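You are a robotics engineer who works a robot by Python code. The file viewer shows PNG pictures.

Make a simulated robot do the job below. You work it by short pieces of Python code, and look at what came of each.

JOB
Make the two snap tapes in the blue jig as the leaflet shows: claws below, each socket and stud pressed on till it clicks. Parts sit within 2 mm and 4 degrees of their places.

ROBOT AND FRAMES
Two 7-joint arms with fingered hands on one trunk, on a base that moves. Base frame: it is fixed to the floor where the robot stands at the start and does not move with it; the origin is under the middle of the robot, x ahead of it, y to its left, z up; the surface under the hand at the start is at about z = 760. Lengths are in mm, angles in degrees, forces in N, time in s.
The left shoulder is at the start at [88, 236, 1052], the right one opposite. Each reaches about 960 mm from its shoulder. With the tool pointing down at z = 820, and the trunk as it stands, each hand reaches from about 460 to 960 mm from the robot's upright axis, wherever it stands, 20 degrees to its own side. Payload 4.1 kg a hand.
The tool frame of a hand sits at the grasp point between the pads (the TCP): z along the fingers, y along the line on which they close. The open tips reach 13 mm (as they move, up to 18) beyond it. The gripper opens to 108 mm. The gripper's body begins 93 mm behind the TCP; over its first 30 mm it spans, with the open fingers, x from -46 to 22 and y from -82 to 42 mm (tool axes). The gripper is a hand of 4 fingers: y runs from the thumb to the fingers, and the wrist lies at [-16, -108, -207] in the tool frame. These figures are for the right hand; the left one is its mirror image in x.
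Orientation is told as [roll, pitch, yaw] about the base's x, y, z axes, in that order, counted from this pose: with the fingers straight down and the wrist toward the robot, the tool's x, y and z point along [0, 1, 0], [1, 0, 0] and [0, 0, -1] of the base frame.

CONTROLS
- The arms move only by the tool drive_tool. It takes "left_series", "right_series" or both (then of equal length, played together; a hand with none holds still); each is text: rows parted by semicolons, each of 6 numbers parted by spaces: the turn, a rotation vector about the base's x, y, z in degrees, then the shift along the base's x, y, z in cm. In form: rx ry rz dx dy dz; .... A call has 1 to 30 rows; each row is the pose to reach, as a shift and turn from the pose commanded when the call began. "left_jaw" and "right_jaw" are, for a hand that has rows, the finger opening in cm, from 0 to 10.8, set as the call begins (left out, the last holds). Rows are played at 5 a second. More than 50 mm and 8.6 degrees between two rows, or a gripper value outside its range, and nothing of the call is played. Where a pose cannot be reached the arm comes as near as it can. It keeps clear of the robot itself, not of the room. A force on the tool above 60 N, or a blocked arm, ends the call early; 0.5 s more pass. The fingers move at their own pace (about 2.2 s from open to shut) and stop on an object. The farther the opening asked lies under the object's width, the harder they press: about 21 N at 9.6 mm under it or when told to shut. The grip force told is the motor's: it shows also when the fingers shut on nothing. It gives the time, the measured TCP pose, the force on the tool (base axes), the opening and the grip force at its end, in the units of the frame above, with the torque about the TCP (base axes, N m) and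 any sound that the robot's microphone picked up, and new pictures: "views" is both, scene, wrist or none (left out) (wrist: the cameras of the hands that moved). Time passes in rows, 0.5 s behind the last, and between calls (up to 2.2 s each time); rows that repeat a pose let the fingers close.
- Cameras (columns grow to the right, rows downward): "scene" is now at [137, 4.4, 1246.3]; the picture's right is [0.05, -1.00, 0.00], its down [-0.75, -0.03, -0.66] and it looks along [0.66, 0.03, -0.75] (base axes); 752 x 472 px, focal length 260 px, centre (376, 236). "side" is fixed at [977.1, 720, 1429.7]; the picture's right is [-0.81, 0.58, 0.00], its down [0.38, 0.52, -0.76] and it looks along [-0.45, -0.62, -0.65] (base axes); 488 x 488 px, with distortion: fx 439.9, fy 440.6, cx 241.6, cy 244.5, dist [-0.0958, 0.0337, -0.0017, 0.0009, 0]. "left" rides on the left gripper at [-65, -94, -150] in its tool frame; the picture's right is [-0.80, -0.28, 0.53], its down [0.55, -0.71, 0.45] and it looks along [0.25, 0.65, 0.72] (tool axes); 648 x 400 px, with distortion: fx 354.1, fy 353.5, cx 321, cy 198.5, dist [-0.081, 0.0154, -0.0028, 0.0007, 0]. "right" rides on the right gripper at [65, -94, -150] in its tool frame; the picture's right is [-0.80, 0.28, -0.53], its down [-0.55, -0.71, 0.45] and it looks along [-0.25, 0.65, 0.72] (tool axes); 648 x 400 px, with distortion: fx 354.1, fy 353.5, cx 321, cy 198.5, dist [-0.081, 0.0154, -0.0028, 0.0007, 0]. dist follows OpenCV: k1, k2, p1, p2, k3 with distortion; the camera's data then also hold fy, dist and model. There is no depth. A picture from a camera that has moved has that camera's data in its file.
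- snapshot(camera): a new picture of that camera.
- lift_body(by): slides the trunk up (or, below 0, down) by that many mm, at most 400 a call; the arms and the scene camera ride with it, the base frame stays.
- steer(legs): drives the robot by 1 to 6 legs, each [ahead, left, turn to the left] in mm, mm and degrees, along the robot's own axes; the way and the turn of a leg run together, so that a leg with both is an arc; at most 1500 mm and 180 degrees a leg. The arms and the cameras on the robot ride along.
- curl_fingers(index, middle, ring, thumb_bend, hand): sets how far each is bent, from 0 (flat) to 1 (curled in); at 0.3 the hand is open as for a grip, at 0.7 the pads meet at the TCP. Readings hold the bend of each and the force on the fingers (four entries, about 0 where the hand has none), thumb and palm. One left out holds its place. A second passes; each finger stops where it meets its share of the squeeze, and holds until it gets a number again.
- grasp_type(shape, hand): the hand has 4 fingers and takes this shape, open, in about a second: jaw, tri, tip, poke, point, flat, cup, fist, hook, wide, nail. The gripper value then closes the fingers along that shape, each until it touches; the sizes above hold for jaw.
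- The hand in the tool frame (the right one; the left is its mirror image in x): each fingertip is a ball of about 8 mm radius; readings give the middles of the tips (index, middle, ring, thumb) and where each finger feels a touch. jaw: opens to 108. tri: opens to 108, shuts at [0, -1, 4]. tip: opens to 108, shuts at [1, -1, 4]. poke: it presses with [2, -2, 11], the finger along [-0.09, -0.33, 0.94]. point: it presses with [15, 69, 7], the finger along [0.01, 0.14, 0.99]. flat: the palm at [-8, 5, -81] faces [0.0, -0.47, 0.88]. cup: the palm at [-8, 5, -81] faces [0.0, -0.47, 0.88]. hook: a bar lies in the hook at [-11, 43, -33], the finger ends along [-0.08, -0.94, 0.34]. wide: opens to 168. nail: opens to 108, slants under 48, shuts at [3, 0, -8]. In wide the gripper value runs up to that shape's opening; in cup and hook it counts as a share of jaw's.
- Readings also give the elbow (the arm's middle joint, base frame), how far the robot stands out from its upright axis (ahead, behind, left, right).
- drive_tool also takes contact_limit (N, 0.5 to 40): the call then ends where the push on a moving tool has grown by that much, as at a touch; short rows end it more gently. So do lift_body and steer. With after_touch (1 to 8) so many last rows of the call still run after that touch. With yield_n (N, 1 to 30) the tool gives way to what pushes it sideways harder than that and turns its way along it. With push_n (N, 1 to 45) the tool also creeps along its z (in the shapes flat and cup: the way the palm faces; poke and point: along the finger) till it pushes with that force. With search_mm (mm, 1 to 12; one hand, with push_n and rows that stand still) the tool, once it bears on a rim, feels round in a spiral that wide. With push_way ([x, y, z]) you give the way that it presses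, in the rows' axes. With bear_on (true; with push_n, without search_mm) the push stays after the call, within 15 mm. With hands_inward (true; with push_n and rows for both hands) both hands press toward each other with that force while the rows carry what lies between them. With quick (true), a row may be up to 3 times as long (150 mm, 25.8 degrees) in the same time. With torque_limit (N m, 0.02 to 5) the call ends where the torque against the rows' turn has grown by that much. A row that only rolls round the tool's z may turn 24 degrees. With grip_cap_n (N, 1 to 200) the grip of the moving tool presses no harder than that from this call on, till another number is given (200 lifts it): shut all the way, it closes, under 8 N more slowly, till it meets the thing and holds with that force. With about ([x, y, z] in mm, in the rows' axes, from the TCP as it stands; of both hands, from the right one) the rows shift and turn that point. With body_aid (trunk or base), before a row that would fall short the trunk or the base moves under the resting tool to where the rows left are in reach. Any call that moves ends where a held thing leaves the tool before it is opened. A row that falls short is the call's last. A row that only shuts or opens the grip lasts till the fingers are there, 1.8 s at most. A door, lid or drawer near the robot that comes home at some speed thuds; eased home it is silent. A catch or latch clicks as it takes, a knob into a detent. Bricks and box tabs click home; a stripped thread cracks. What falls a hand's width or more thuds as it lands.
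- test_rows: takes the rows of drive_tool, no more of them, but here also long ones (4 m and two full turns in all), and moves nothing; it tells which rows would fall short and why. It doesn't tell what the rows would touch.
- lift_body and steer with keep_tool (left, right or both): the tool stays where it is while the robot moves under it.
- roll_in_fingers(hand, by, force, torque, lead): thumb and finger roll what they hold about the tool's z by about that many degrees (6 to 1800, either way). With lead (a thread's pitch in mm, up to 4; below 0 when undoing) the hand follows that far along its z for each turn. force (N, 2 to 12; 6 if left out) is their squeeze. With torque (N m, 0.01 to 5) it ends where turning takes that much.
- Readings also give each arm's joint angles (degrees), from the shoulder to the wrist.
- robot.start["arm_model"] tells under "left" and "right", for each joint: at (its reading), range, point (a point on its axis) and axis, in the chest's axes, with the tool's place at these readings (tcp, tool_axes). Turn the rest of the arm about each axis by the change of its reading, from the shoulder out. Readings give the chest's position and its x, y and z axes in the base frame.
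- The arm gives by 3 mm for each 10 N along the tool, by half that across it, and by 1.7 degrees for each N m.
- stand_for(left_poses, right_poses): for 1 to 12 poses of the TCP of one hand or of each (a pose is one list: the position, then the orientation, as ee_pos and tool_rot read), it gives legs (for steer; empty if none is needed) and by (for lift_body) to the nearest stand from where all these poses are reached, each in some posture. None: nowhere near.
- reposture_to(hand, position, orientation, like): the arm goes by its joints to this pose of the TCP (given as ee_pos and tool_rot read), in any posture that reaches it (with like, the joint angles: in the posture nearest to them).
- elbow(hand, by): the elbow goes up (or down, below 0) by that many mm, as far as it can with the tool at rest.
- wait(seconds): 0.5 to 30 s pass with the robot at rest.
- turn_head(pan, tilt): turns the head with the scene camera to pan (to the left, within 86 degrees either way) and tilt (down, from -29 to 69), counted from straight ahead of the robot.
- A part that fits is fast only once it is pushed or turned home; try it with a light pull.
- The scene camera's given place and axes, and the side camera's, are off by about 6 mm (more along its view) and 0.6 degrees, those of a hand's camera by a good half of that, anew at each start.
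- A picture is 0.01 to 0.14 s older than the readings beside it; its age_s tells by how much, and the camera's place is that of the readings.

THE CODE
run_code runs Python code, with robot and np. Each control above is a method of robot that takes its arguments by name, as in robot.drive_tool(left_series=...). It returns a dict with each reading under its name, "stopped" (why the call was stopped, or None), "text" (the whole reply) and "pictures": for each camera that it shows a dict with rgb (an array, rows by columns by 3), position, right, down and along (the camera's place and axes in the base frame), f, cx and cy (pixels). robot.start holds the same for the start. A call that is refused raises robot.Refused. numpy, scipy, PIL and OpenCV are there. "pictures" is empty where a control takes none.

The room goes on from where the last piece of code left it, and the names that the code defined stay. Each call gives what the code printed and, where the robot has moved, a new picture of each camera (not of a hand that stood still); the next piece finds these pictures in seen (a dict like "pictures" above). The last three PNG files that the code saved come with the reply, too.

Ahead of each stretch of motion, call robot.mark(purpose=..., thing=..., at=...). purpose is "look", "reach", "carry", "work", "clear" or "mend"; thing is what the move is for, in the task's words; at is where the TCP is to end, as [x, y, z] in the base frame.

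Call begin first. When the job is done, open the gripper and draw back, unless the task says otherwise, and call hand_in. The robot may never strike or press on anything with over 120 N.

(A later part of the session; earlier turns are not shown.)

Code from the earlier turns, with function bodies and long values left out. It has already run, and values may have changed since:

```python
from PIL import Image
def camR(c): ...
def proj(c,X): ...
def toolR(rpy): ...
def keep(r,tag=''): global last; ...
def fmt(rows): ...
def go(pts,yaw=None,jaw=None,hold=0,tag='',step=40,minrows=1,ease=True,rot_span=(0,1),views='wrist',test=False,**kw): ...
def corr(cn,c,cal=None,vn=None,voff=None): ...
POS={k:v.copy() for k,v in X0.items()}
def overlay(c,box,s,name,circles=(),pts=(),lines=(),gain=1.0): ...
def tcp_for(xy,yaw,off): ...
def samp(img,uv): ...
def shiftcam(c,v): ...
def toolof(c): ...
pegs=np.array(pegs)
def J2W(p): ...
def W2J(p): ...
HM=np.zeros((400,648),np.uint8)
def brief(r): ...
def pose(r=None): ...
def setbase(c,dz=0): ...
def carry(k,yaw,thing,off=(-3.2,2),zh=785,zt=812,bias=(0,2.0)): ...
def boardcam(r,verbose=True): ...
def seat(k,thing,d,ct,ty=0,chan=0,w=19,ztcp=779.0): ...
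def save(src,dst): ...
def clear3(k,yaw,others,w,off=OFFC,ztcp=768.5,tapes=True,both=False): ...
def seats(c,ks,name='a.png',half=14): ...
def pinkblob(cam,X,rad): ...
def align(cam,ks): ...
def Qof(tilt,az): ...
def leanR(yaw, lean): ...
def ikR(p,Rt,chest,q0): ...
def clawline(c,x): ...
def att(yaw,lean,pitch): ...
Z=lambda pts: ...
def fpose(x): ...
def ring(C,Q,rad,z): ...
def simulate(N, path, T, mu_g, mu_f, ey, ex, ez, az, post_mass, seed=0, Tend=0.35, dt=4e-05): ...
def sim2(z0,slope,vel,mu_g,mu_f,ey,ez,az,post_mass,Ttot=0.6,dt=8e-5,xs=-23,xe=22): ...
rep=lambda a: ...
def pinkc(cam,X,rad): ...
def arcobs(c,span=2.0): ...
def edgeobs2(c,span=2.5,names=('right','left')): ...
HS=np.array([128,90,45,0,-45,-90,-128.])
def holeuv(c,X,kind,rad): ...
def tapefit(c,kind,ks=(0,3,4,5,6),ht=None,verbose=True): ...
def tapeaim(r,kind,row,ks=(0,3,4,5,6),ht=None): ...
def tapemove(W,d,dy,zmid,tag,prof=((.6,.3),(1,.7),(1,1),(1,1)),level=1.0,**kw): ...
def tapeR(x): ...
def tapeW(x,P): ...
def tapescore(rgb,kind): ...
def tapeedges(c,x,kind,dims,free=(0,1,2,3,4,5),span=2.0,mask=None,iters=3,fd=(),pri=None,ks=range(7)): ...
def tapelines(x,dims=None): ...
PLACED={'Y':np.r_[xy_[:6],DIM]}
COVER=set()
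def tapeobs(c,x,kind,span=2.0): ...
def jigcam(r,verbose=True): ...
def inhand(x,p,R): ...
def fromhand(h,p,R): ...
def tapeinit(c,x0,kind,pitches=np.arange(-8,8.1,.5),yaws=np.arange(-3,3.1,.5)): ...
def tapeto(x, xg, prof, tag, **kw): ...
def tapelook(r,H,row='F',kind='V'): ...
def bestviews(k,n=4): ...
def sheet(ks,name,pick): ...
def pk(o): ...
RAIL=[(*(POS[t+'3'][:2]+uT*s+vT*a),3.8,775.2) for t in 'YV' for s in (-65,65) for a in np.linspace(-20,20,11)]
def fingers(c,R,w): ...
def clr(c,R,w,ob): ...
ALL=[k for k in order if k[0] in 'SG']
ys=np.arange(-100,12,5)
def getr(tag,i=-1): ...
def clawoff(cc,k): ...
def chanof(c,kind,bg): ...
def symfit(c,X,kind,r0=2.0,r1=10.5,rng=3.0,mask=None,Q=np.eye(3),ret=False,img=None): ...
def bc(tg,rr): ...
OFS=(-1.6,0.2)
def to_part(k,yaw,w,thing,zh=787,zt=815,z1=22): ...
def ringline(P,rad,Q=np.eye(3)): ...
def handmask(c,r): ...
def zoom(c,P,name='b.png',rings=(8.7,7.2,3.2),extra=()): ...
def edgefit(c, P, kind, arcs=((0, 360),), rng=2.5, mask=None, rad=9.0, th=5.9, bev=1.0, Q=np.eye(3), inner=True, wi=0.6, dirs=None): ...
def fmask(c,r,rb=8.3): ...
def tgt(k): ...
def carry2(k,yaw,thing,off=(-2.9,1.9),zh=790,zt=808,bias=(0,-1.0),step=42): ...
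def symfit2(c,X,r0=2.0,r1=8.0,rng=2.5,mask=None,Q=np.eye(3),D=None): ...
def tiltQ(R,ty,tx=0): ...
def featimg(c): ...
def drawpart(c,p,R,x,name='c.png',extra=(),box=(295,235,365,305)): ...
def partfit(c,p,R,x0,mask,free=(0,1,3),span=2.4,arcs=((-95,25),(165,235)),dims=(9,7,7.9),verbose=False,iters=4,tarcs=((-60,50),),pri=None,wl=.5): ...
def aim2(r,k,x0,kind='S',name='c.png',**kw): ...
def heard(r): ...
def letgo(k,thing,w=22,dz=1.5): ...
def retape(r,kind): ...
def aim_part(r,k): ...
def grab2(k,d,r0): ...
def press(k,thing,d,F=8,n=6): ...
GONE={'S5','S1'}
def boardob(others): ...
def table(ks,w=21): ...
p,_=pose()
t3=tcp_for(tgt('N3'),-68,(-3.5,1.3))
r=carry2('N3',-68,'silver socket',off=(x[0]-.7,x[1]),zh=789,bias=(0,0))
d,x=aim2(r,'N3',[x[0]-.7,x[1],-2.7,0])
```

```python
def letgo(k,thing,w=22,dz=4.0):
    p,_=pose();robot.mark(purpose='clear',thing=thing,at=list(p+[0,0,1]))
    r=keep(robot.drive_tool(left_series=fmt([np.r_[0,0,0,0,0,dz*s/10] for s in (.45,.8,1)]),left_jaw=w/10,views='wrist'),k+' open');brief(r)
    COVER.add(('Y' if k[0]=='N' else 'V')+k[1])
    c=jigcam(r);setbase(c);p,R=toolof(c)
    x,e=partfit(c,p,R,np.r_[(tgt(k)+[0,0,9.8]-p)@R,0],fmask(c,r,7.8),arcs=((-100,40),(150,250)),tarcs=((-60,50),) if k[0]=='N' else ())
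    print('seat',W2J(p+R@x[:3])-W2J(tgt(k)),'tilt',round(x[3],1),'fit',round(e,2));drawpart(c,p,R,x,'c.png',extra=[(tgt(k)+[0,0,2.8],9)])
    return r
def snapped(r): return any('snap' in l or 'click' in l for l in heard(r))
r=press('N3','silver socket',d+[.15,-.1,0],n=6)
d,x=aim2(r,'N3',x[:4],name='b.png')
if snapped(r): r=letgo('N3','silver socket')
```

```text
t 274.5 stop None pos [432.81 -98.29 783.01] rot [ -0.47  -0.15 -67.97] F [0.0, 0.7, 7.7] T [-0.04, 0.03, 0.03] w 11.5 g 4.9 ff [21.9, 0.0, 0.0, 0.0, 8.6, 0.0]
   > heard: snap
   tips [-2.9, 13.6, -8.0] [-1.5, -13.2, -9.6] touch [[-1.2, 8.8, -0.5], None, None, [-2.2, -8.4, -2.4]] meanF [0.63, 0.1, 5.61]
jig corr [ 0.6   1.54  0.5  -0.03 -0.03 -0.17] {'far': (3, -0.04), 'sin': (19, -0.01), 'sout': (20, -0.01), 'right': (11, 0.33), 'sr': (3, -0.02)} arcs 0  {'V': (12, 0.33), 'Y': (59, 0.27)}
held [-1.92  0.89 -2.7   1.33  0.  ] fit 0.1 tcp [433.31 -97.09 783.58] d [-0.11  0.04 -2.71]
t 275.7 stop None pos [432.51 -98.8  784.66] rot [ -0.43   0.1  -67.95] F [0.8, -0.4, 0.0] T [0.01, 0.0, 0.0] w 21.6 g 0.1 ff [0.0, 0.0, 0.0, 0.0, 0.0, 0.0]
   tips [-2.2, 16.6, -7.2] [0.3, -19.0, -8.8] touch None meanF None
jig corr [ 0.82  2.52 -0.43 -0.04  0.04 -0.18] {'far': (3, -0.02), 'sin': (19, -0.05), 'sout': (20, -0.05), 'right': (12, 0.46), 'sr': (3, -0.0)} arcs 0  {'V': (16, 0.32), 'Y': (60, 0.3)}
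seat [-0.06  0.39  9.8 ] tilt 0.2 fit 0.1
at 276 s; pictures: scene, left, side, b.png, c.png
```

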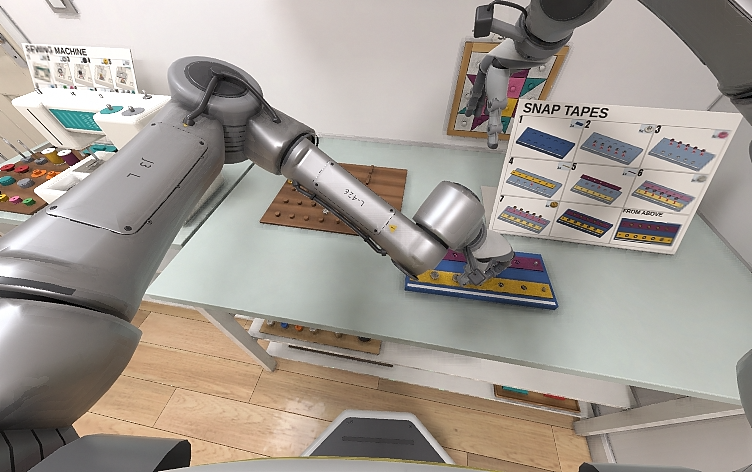

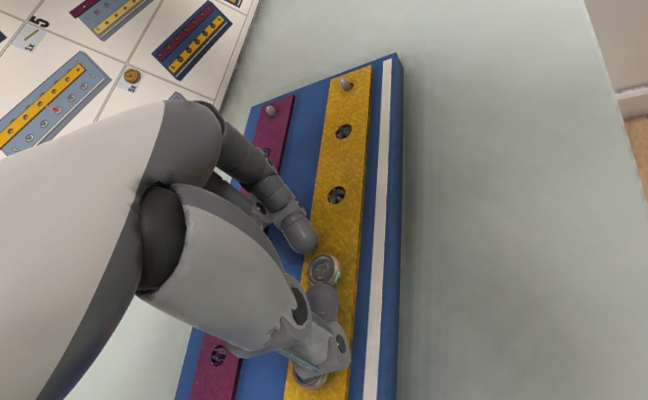

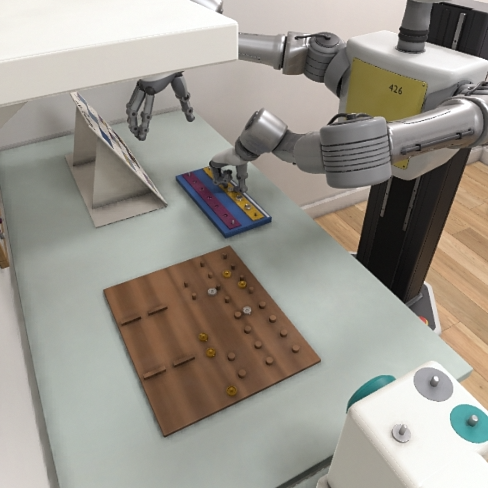

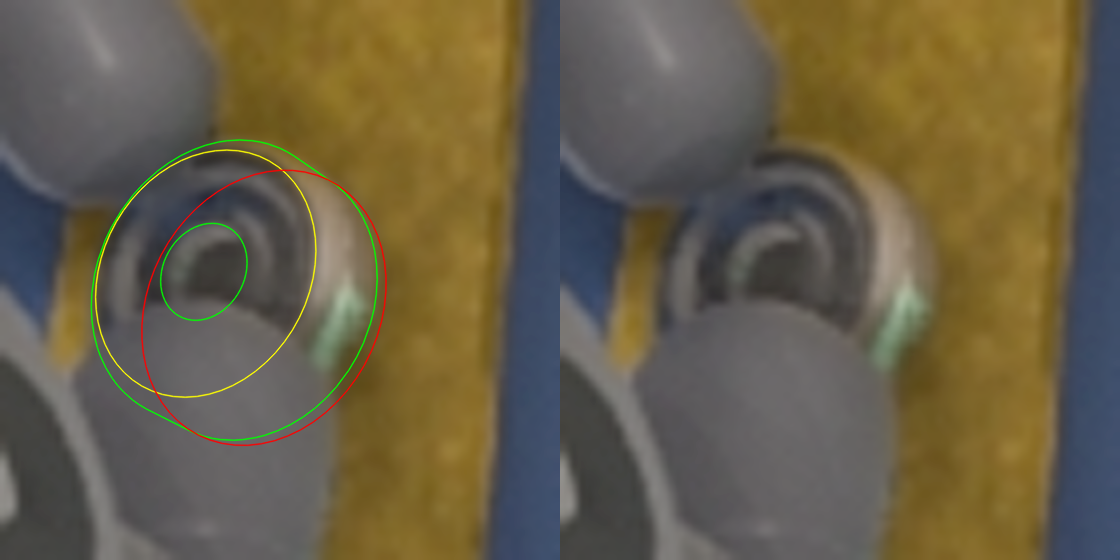

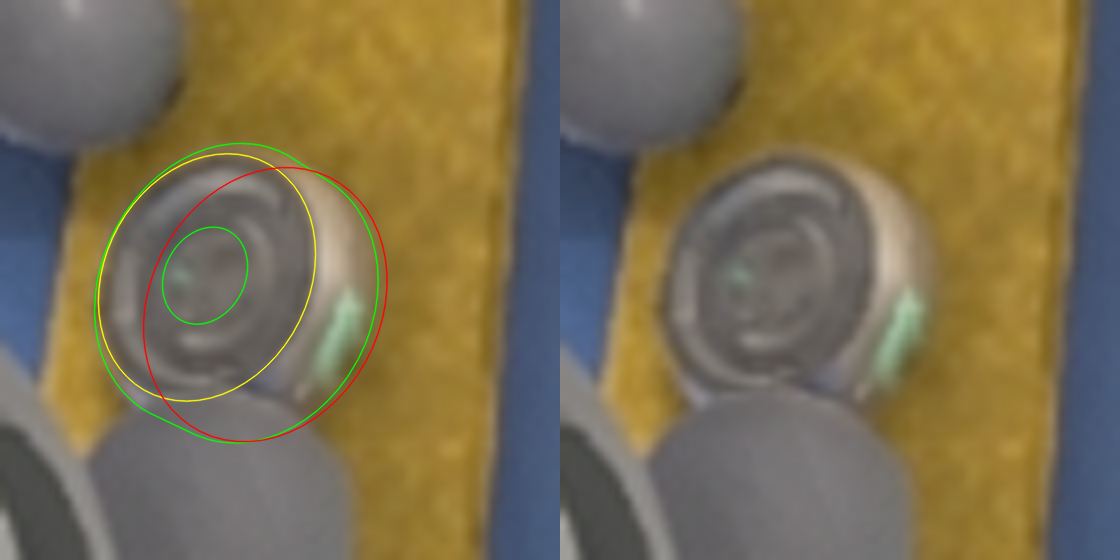

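```python
p,_=pose()
for k_,y_ in (('N4',-97),('N5',-92)):
    t_=tcp_for(tgt(k_),y_,(-3,1.3));print(go([[*p[:2],810],[*t_,810],[*t_,783]],y_,test=True)['text'][:160])
r=to_part('S3',-97,21,'silver socket');d,P=aim_part(r,'S3')
c=corr('left',r['pictures']['left']);p,R=toolof(c);T_=p+np.array(r['left_fingertips'])@R.T
overlay(c,(240,190,440,380),5,'b.png',circles=[(np.r_[T_[i][:2]+d[:2],776],8,(255,255,0)) for i in (0,3)]+[(np.r_[q[:2]+(P-POS['S3'])[:2],779],4.5,(0,255,255)) for q in pegs if np.linalg.norm(q[:2]-p[:2])<60],gain=1.2);
```

```text
every row is in reach
left fingertips at the last pose, as now bent (base frame): [[425.0, -159.0, 791.0], [438.0, -140.0, 842.0], [456.0, -140.0, 850.0], [431.
every row is in reach
left fingertips at the last pose, as now bent (base frame): [[422.0, -204.0, 791.0], [433.0, -183.0, 842.0], [451.0, -182.0, 850.0], [425.
t 279.0 stop None pos [669.04 175.02 787.41] rot [  0.17   0.17 -96.83] F [-0.4, -0.4, 1.1] T [0.01, 0.02, 0.0] w 21.3 g 0.1 ff [0.0, 0.0, 0.0, 0.1, 0.0, 0.0]
   tips [-2.8, 18.1, -7.3] [0.3, -19.0, -8.8] touch None meanF None
part-map [-2.2 -3.8  0. ] [-2.24 -3.71  0.  ] fit 0.14 d [ -0.86  -2.04 -19.71] tcp [669.04 175.02 787.41]
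at 279 s; pictures: scene, left, side, a.png, b.png
```

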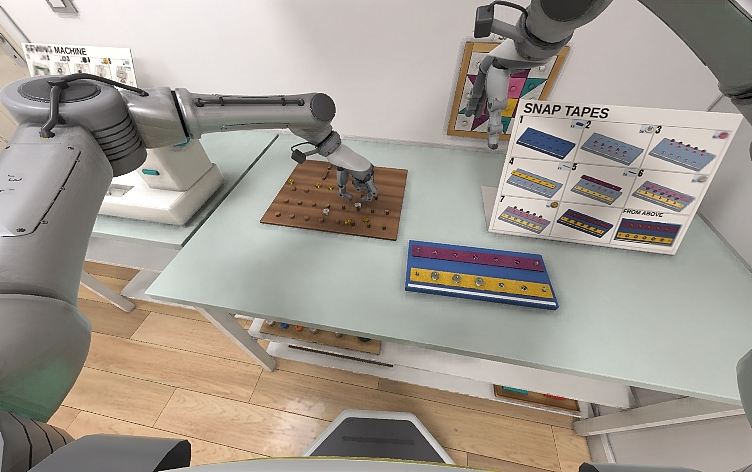

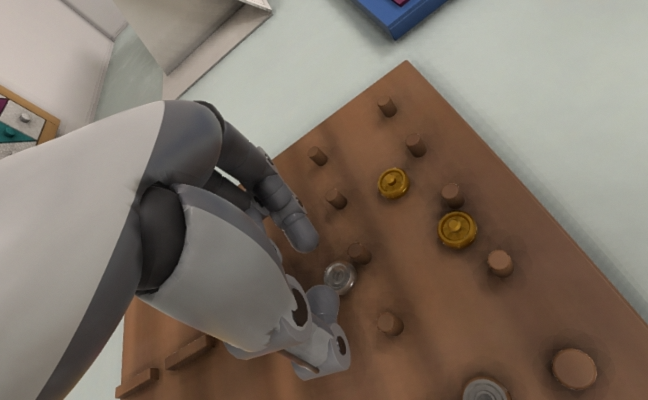

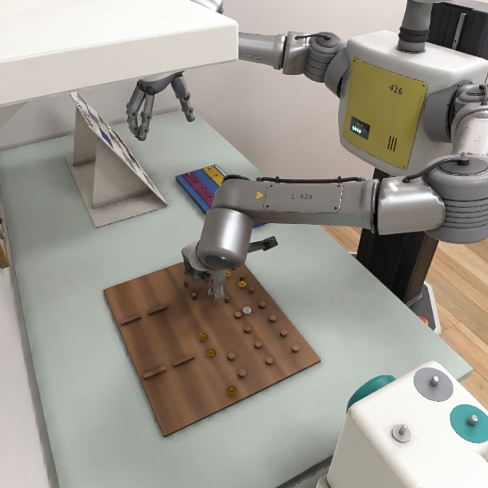

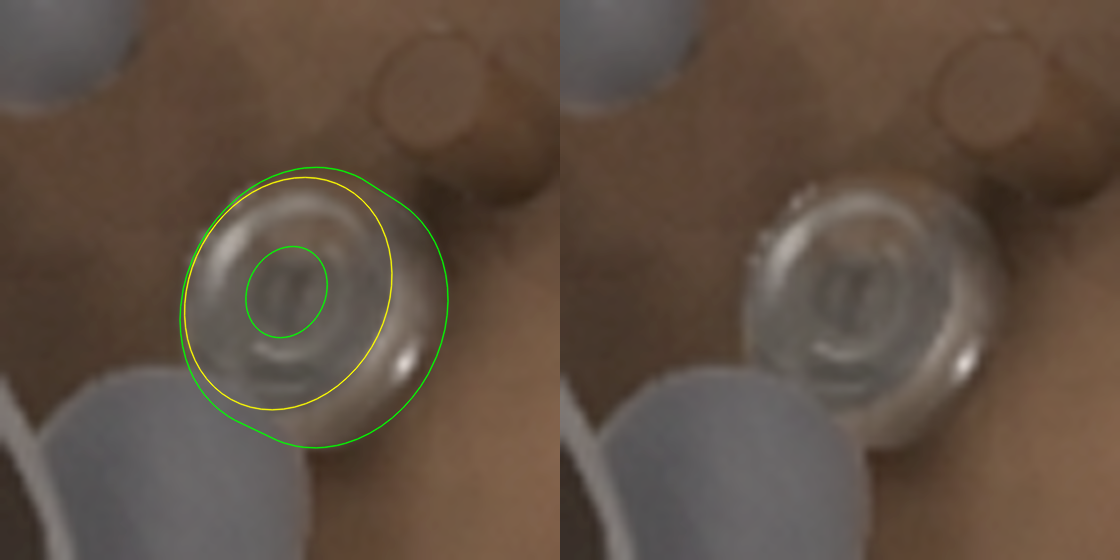

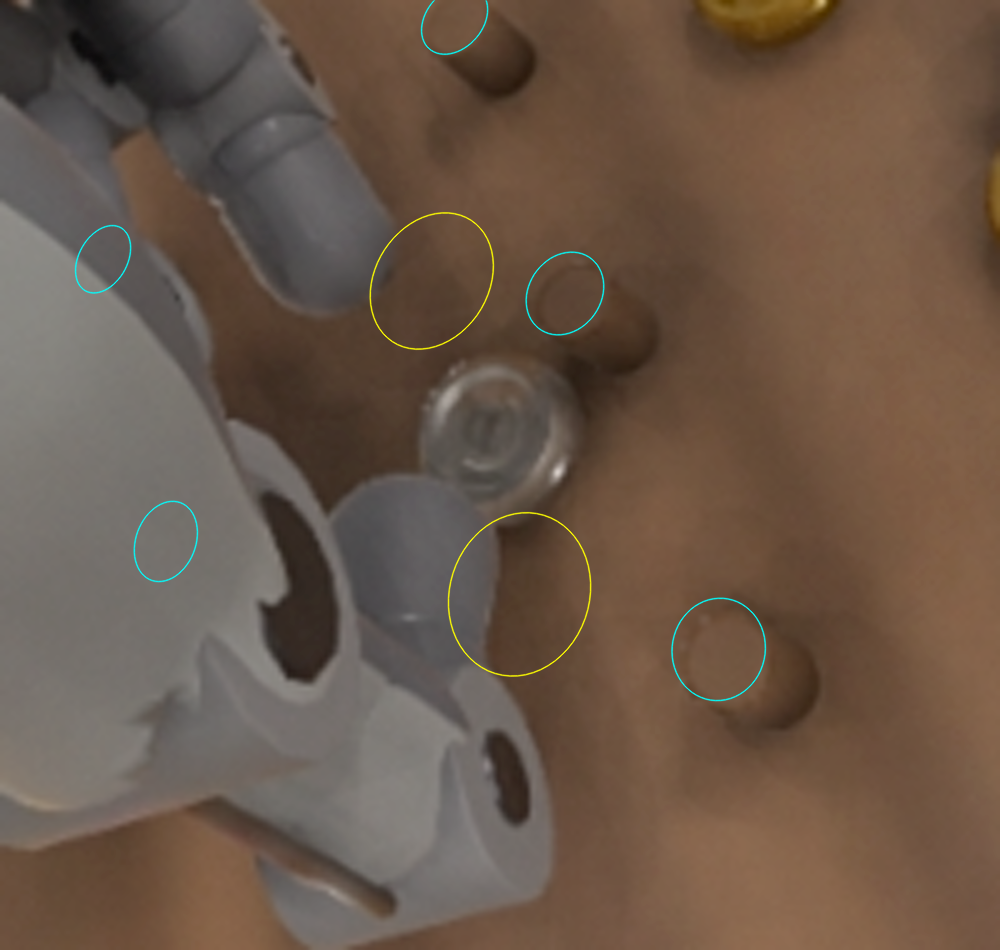

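```python
r,x=grab2('S3',d+[0,.4,0],r);GONE.add('S3')
r=carry2('N4',-92,'silver socket',off=(x[0]-.5,x[1]),zh=789,bias=(0,0))
d,x=aim2(r,'N4',[x[0]-.5,x[1],-2.9,0])
```

```text
t 280.4 stop None pos [667.19 172.95 768.98] rot [  0.19   0.08 -96.99] F [-0.9, -1.1, 3.6] T [-0.03, 0.04, 0.01] w 21.9 g 0.0 ff [3.1, 0.1, 0.1, 0.0, 0.1, 0.0]
   tips [-1.3, 18.4, -8.6] [0.3, -19.0, -8.8] touch [[-5.9, 15.1, 1.1], None, None, None] meanF [-0.16, -0.73, 3.12]
landed [667.19 172.95 768.98] part [-1.8  -1.42 -5.1 ] 0.11
t 282.1 stop None pos [668.4  172.92 770.04] rot [  0.26   0.16 -96.88] F [1.3, -1.2, 2.3] T [-0.03, -0.02, 0.0] w 12.9 g 5.3 ff [4.4, 0.0, 0.1, 0.1, 3.7, 0.1]
   tips [-2.1, 14.0, -8.1] [-1.5, -13.9, -9.1] touch [[-3.3, 10.3, -3.3], None, None, [-2.9, -7.6, -3.9]] meanF [0.34, -1.27, 3.39]
shut part [-3.35  1.26 -5.1 ] 0.1
t 286.7 stop None pos [ 429.09 -143.64  789.91] rot [ -0.29  -0.27 -92.24] F [-0.2, 0.0, 0.0] T [0.01, 0.0, 0.0] w 9.0 g 2.9 ff [3.2, 0.1, 0.0, 0.1, 2.9, 0.0]
   tips [-3.2, 14.2, -6.3] [-2.3, -11.9, -8.4] touch [[-2.3, 10.5, -1.0], None, None, [-3.8, -6.5, -0.8]] meanF None
jig corr [ 1.13  0.13 -1.69  0.16 -0.35 -0.02] {'far': (1, -0.21), 'sin': (16, -0.07), 'sout': (17, -0.01), 'right': (2, 0.49), 'sr': (3, -0.05)} arcs 0  {'V': (2, 0.22), 'Y': (30, 0.35)}
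held [-3.81  1.33 -2.9  -2.58  0.  ] fit 0.21 tcp [ 431.06 -143.12  788.34] d [ 0.52  1.29 -7.64]
at 287 s; pictures: scene, left, side, b.png, c.png
```

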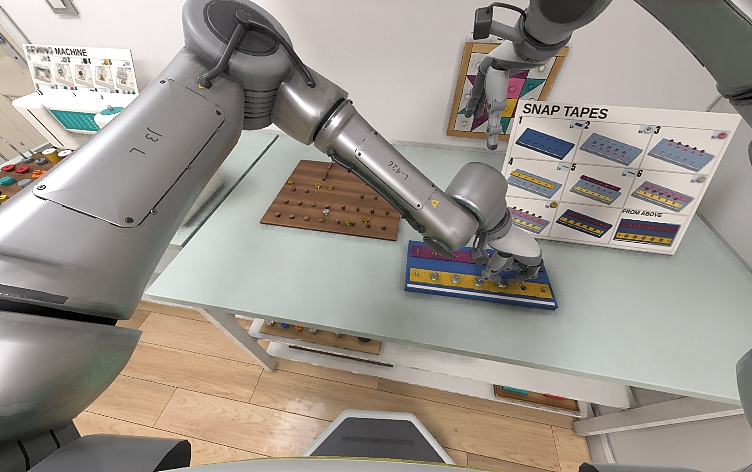

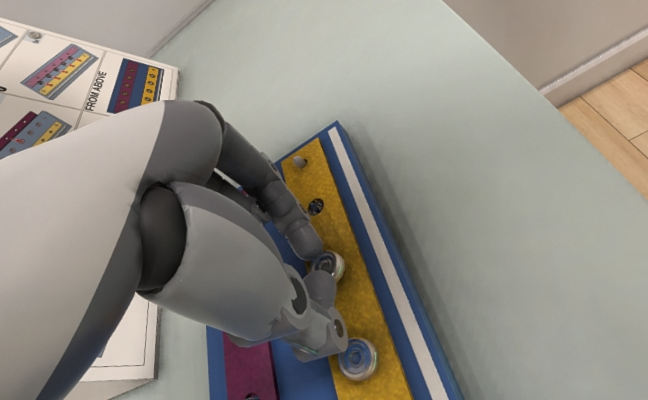

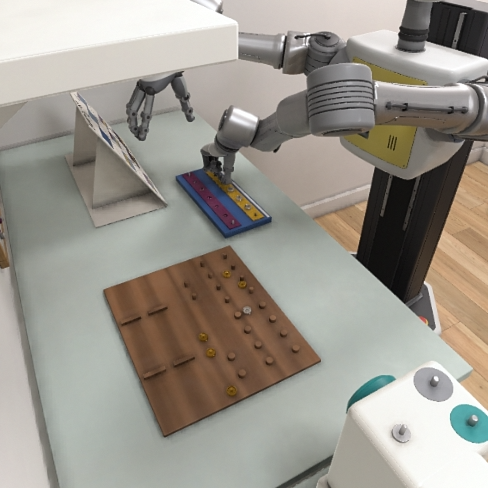

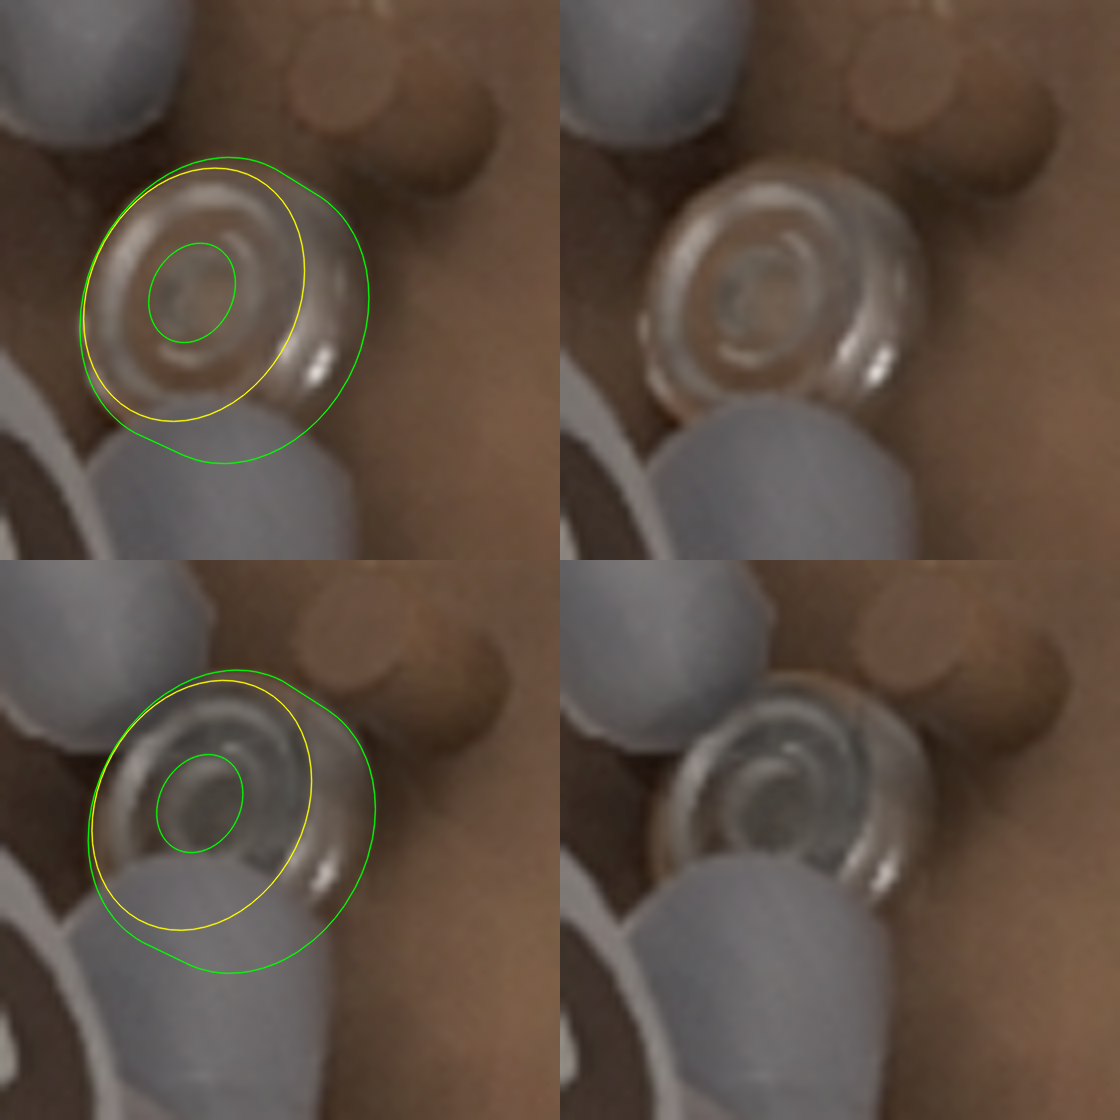

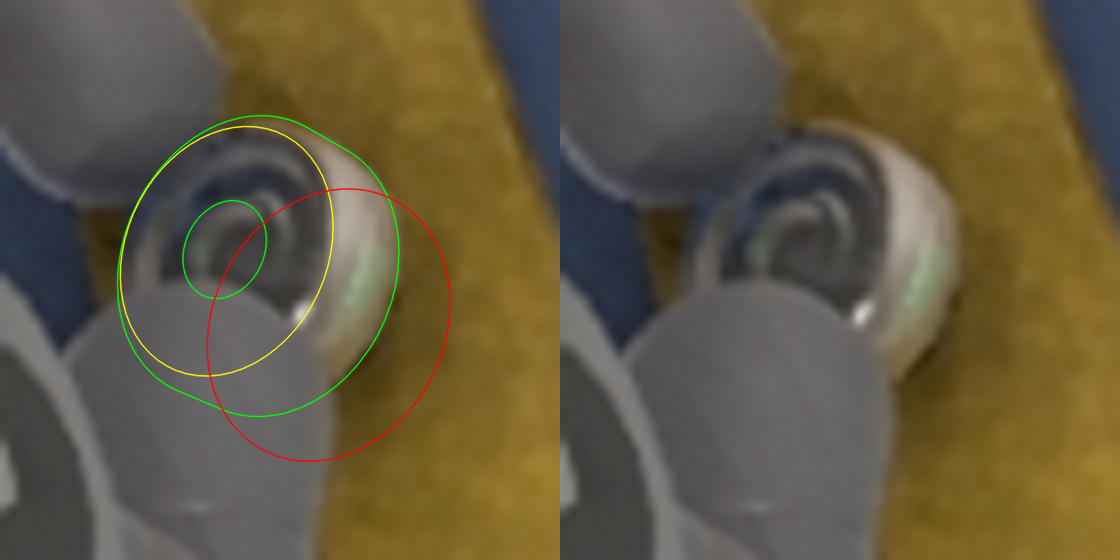

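```python
SEAT={'N1':J2W(W2J(tgt('N1'))+[.3,-.4,9.8])[0],'N2':J2W(W2J(tgt('N2'))+[-.3,.3,9.8])[0],'N3':J2W(W2J(tgt('N3'))+[-.06,.3,9.8])[0]}
def xcheck(r,ks,holes):
    c=jigcam(r,False);p,R=toolof(c);ims=[]
    for k in ks:
        x,e=partfit(c,p,R,np.r_[(SEAT[k]-p)@R,0],fmask(c,r,9),free=(0,1),arcs=((0,360),),tarcs=());P=p+R@x[:3];print(k,'seen - known',P-SEAT[k],round(e,2))
        uv=proj(c,P)[0].astype(int);u0=int(np.clip(uv[0]-35,0,577));v0=int(np.clip(uv[1]-35,0,329));ims.append(drawpart(c,p,R,x,None,box=(u0,v0,u0+70,v0+70)))
    for kind,i in holes:
        X=tapeW(PLACED[kind],(0,HS[i],0))[0];uv,r0,e,Pw=holeuv(c,X,kind,5.6);print(kind,i,'seen - known',Pw-X,round(r0,2),round(e,2))
    if ims: Image.fromarray(np.vstack(ims)).save('a.png')
    overlay(c,(200,100,480,400),3,'b.png',lines=tapelines(PLACED['Y'])+tapelines(PLACED['V']),gain=1.3)
xcheck(r,['N3'],[('Y',5)])
```

```text
N3 seen - known [-0.23 -1.47  0.  ] 0.14
Y 5 seen - known [-0.4  -1.08  0.  ] 5.43 0.12
at 287 s; pictures: a.png, b.png
```

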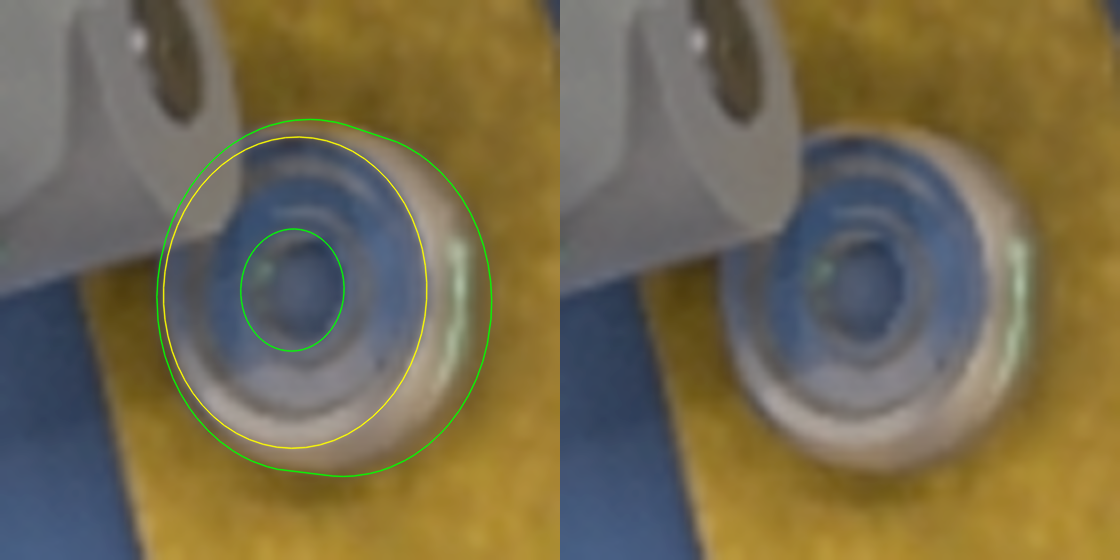

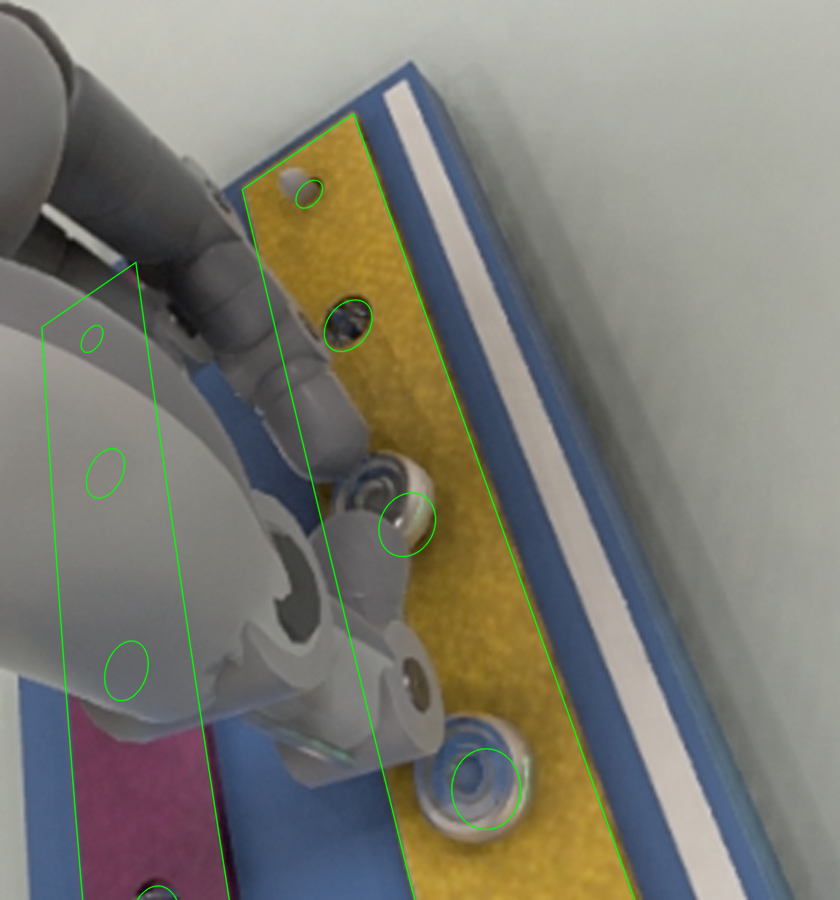

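```python
jigcam2=jigcam
def jigcam(r,verbose=True):
    # edge fix, then a shift from the seated parts and open holes near the hand
    c=jigcam2(r,verbose);p,R=toolof(c);m=fmask(c,r,9) if 'left_fingertips' in r else HM;E=[];Wt=[];nm=[]
    def vis(X,rad,lim):
        Xc=(X-c['position'])@camR(c).T
        if Xc[2]<50 or np.hypot(*Xc[:2])>1.1*Xc[2]: return False
        uv=proj(c,ringline(X,rad));ins=(uv[:,0]>2)&(uv[:,0]<645)&(uv[:,1]>2)&(uv[:,1]<397)
        return ins.all() and (samp(m.astype(float),uv)>.1).mean()<lim
    for k,X in SEAT.items():
        dist=np.linalg.norm(X[:2]-p[:2])
        if 20<dist<100 and vis(X,10,.3):
            x,e=partfit(c,p,R,np.r_[(X-p)@R,0],m,free=(0,1),arcs=((0,360),),tarcs=(),iters=3,span=3)
            if e<.25: E.append((p+R@x[:3]-X)[:2]);Wt.append(.7*45/dist);nm.append(k)
    for kind in PLACED:
        for i in range(1,6):
            X=tapeW(PLACED[kind],(0,HS[i],0))[0];dist=np.linalg.norm(X[:2]-p[:2])
            if kind+str(i) not in COVER and 20<dist<100 and vis(X,6.5,.12):
                uv,r0,e,Pw=holeuv(c,X,kind,5.6)
                if e<.2 and abs(r0-5.6)<.35: E.append((Pw-X)[:2]);Wt.append(45/dist);nm.append(kind+str(i))
    if E:
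        E=np.array(E);Wt=np.array(Wt);e=(E*Wt[:,None]).sum(0)/(Wt.sum()+.3)
        if verbose: print('   near marks',{n:np.round(v,1).tolist() for n,v in zip(nm,E)},'shift',-e)
        c=shiftcam(c,np.r_[-e,0,0,0,0])
    return c
d,x=aim2(r,'N4',x[:4])
if np.hypot(d[0],d[1])<.9:
    r=press('N4','silver socket',d*[.8,.8,1],n=6)
    d,x=aim2(r,'N4',x[:4],name='b.png')
    if snapped(r): r=letgo('N4','silver socket')
```

```text
jig corr [ 1.13  0.13 -1.69  0.16 -0.35 -0.02] {'far': (1, -0.21), 'sin': (16, -0.07), 'sout': (17, -0.01), 'right': (2, 0.49), 'sr': (3, -0.05)} arcs 0  {'V': (2, 0.22), 'Y': (30, 0.35)}
   near marks {'N3': [-0.2, -1.5]} shift [0.17 1.07]
held [-3.82  1.35 -2.9  -2.58  0.  ] fit 0.19 tcp [ 431.23 -142.05  788.34] d [ 0.36  0.25 -7.64]
t 288.4 stop None pos [ 430.15 -144.61  783.95] rot [ -0.25  -0.5  -92.19] F [0.3, -0.1, 8.8] T [-0.04, 0.04, 0.02] w 10.1 g 4.5 ff [10.3, 0.0, 0.0, 0.1, 7.0, 0.0]
   > heard: snap
   tips [-2.9, 13.2, -8.9] [-0.6, -12.5, -8.9] touch [[-3.2, 11.2, -1.9], None, None, [-3.5, -7.7, -0.4]] meanF [0.37, -0.1, 6.05]
jig corr [ 1.24  2.23  0.12  0.06 -0.08 -0.07] {'far': (2, -0.1), 'sin': (16, -0.09), 'sout': (17, -0.04), 'right': (2, 0.51), 'sr': (3, -0.06)} arcs 0  {'V': (2, 0.24), 'Y': (30, 0.34)}
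   near marks {'N3': [0.0, -0.4]} shift [-0.02  0.29]
held [-3.95  1.23 -2.9  -0.61  0.  ] fit 0.1 tcp [ 431.45 -142.01  784.05] d [ 0.04  0.11 -3.38]
t 289.6 stop None pos [ 430.28 -143.37  785.12] rot [ -0.18  -0.26 -92.19] F [-0.4, -0.6, 0.2] T [-0.01, -0.01, -0.01] w 22.0 g 0.0 ff [0.1, 0.1, 0.0, 0.0, 0.0, 0.0]
   tips [-2.0, 19.6, -7.9] [-0.8, -17.5, -8.8] touch None meanF None
jig corr [ 0.49  0.3  -1.41  0.09 -0.3  -0.04] {'far': (2, -0.18), 'sin': (16, -0.07), 'sout': (17, -0.01), 'right': (2, 0.47), 'sr': (3, -0.05)} arcs 0  {'V': (3, 0.34), 'Y': (30, 0.3)}
   near marks {'N3': [-0.3, -1.5]} shift [0.24 1.06]
seat [-0.03  0.55  9.8 ] tilt -0.0 fit 0.1
at 290 s; pictures: scene, left, side, b.png, c.png
```

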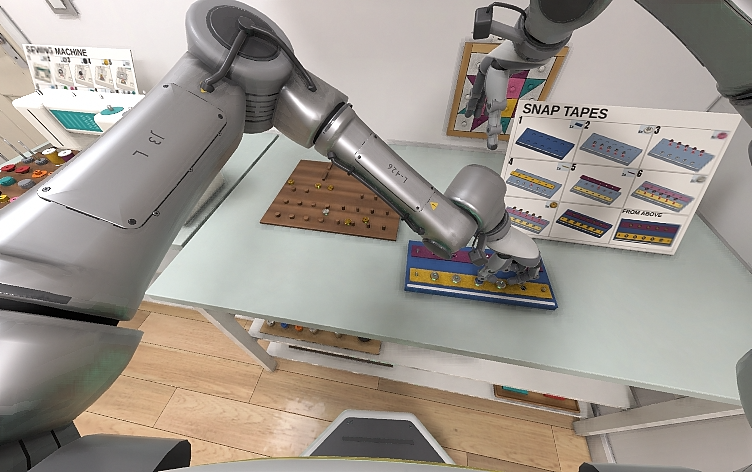

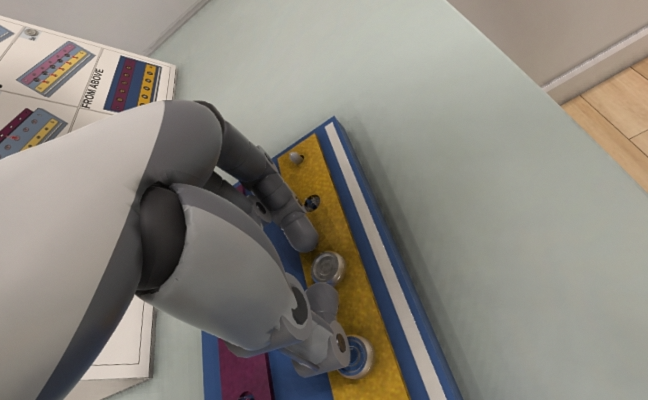

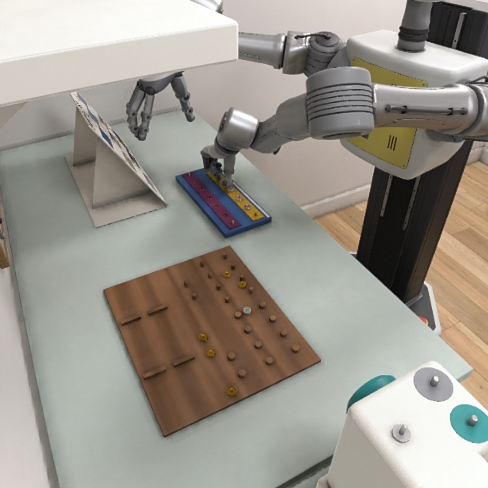

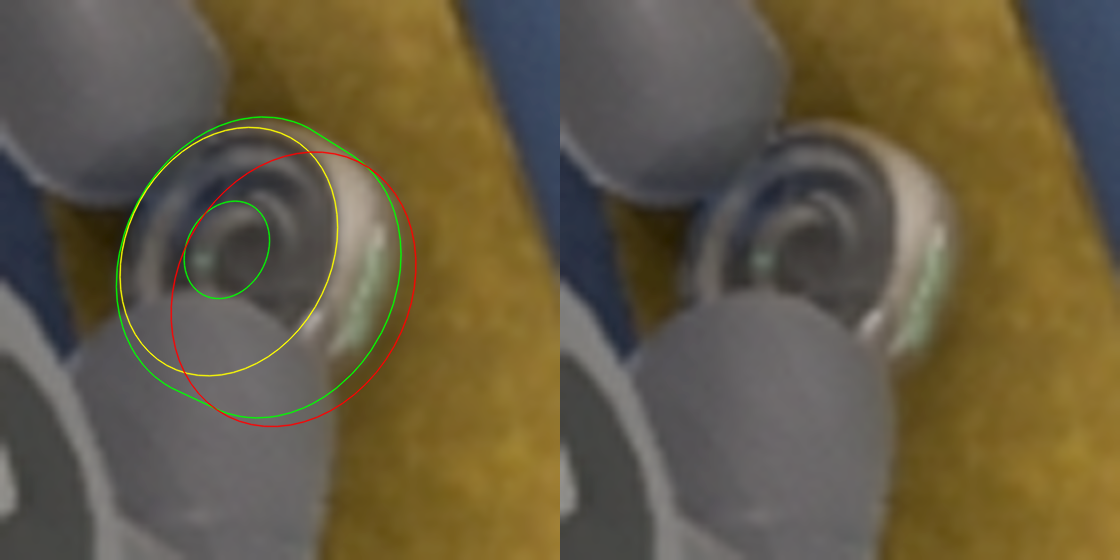

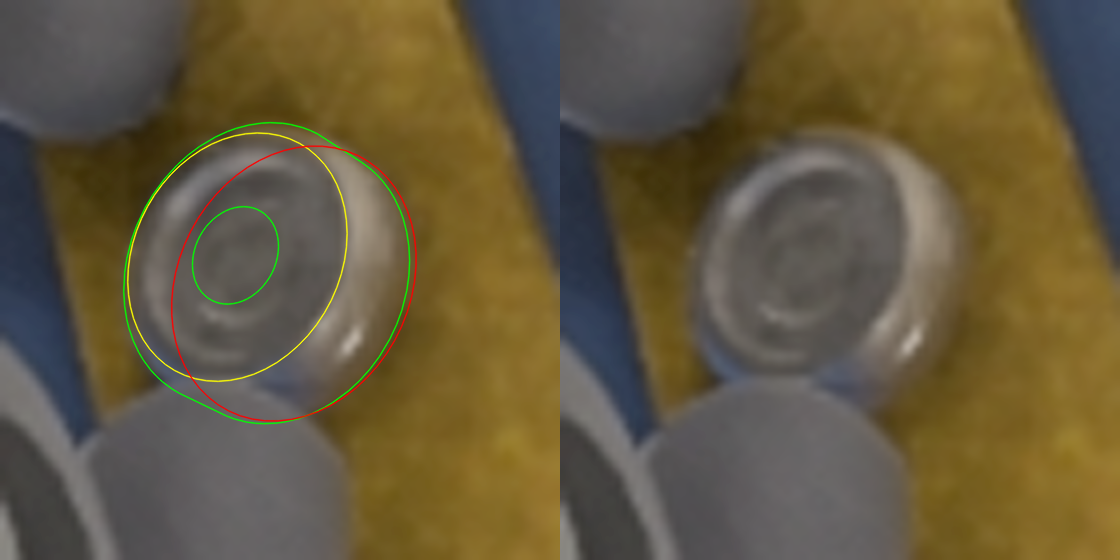

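```python
SEAT['N4']=J2W(W2J(tgt('N4'))+[-.03,.4,9.8])[0]
r=to_part('S2',-92,22,'silver socket');d,P=aim_part(r,'S2')
c=corr('left',r['pictures']['left']);p,R=toolof(c);T_=p+np.array(r['left_fingertips'])@R.T
overlay(c,(240,190,440,380),5,'b.png',circles=[(np.r_[T_[i][:2]+d[:2],776],8,(255,255,0)) for i in (0,3)]+[(np.r_[q[:2]+(P-POS['S2'])[:2],779 if q[1]<240 else 774.7],4.5 if q[1]<240 else 6.8,(0,255,255)) for q in pegs if np.linalg.norm(q[:2]-p[:2])<60],gain=1.2);
```

```text
t 293.7 stop None pos [641.88 259.45 788.64] rot [ -0.14  -0.12 -91.84] F [0.3, 0.6, -0.2] T [0.01, -0.03, 0.01] w 22.9 g 0.2 ff [0.0, 0.0, 0.1, 0.1, 0.1, 0.0]
   tips [-2.0, 19.6, -7.9] [0.2, -19.9, -9.1] touch None meanF None
part-map [ 0.9 -1.8  0. ] [ 1.04 -1.79 -0.  ] fit 0.28 d [  1.86  -1.71 -20.94] tcp [641.88 259.45 788.64]
at 294 s; pictures: scene, left, side, a.png, b.png
```

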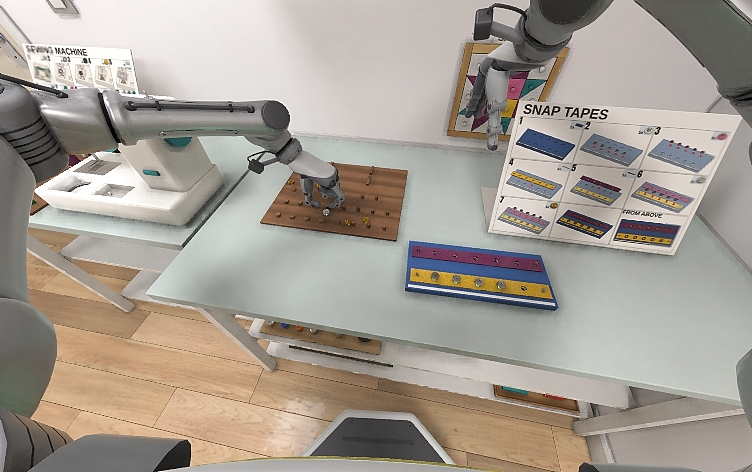

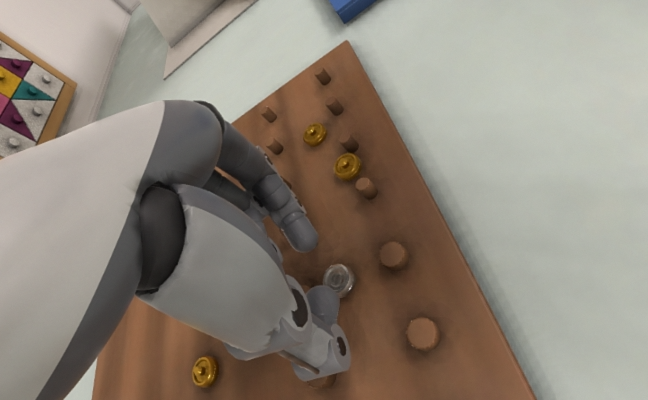

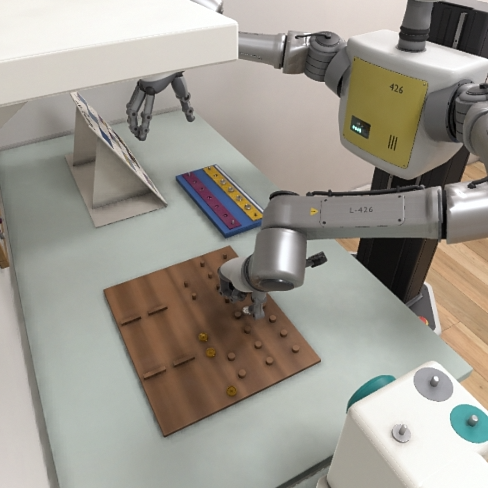

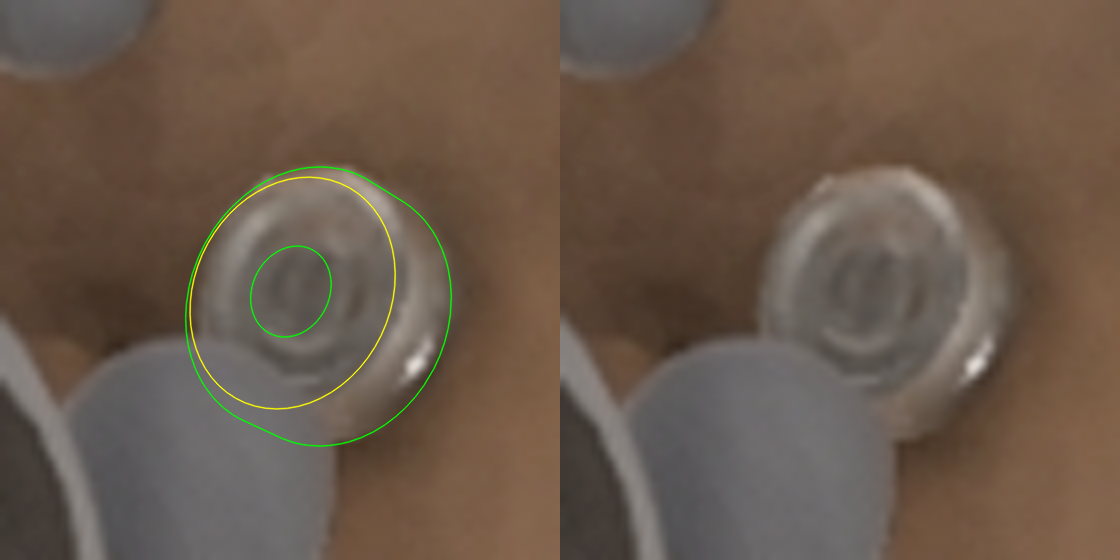

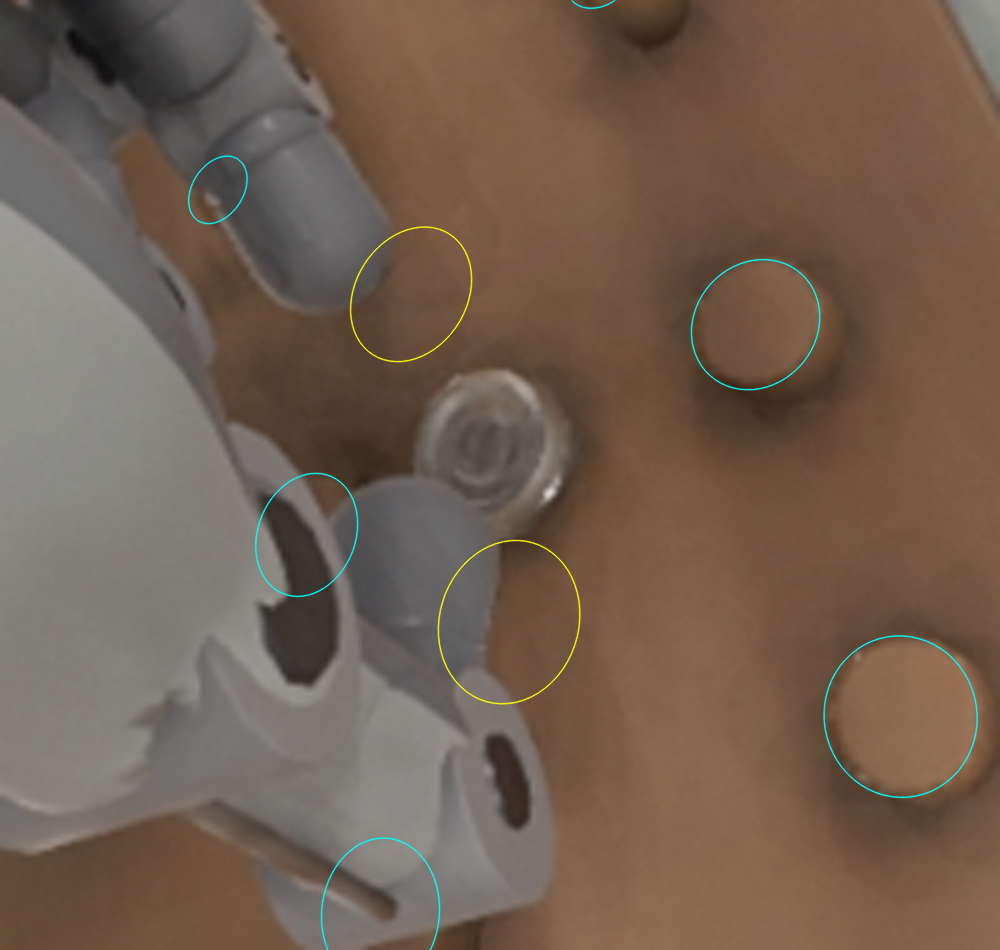

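```python
r,x=grab2('S2',np.r_[1.2,-.7,d[2]+.6],r);GONE.add('S2')
r=carry2('N5',-78,'silver socket',off=(x[0]-.5,x[1]),zh=789,bias=(0,0))
d,x=aim2(r,'N5',[x[0]-.5,x[1],-2.9,0])
overlay(jigcam(r,False),(200,100,480,400),3,'a.png',lines=tapelines(PLACED['Y'])+tapelines(PLACED['V']),gain=1.3);
```

```text
t 295.1 stop None pos [640.18 257.22 768.24] rot [ -0.14  -0.24 -91.95] F [-1.5, 0.1, 3.1] T [-0.04, 0.01, -0.01] w 23.3 g 0.2 ff [3.5, 0.0, 0.0, 0.0, 0.1, 0.0]
   tips [-2.2, 18.3, -8.1] [0.2, -19.9, -9.1] touch [[-6.1, 15.2, -0.3], None, None, None] meanF [-0.62, -0.13, 2.38]
landed [640.18 257.22 768.24] part [-2.07 -0.16 -5.1 ] 0.11
t 296.9 stop None pos [642.35 256.97 769.  ] rot [ -0.13  -0.09 -91.81] F [0.7, -0.7, 2.1] T [-0.02, 0.03, 0.01] w 13.4 g 5.0 ff [4.6, 0.1, 0.1, 0.0, 3.7, 0.0]
   tips [-2.7, 13.9, -7.9] [-1.2, -12.9, -9.1] touch [[-4.2, 9.9, -4.9], None, None, [-1.8, -6.7, -4.8]] meanF [0.55, -0.96, 2.55]
shut part [-3.44  1.44 -5.1 ] 0.11
t 302.0 stop None pos [ 424.33 -186.15  789.24] rot [ -0.14   0.06 -78.07] F [-0.5, 0.2, 0.1] T [-0.01, 0.03, -0.03] w 8.9 g 2.9 ff [2.7, 0.1, 0.0, 0.0, 3.7, 0.0]
   tips [-0.7, 12.6, -7.7] [-2.0, -12.2, -9.0] touch [[-4.4, 10.4, 0.7], None, None, [-3.6, -7.2, -1.1]] meanF None
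jig corr [ 1.3   0.93 -0.4   0.07 -0.06 -0.02] {'far': (2, -0.03), 'sin': (11, -0.09), 'sout': (11, -0.05), 'right': (5, 0.29), 'sr': (3, 0.04)} arcs 0  {'V': (7, 0.21), 'Y': (22, 0.35)}
   near marks {'N4': [-0.3, -0.5]} shift [0.24 0.32]
held [-4.2   1.71 -2.9   3.57  0.  ] fit 0.23 tcp [ 425.99 -184.74  788.83] d [ 0.2  -0.36 -8.15]
at 302 s; pictures: scene, left, side, b.png, c.png, a.png
```

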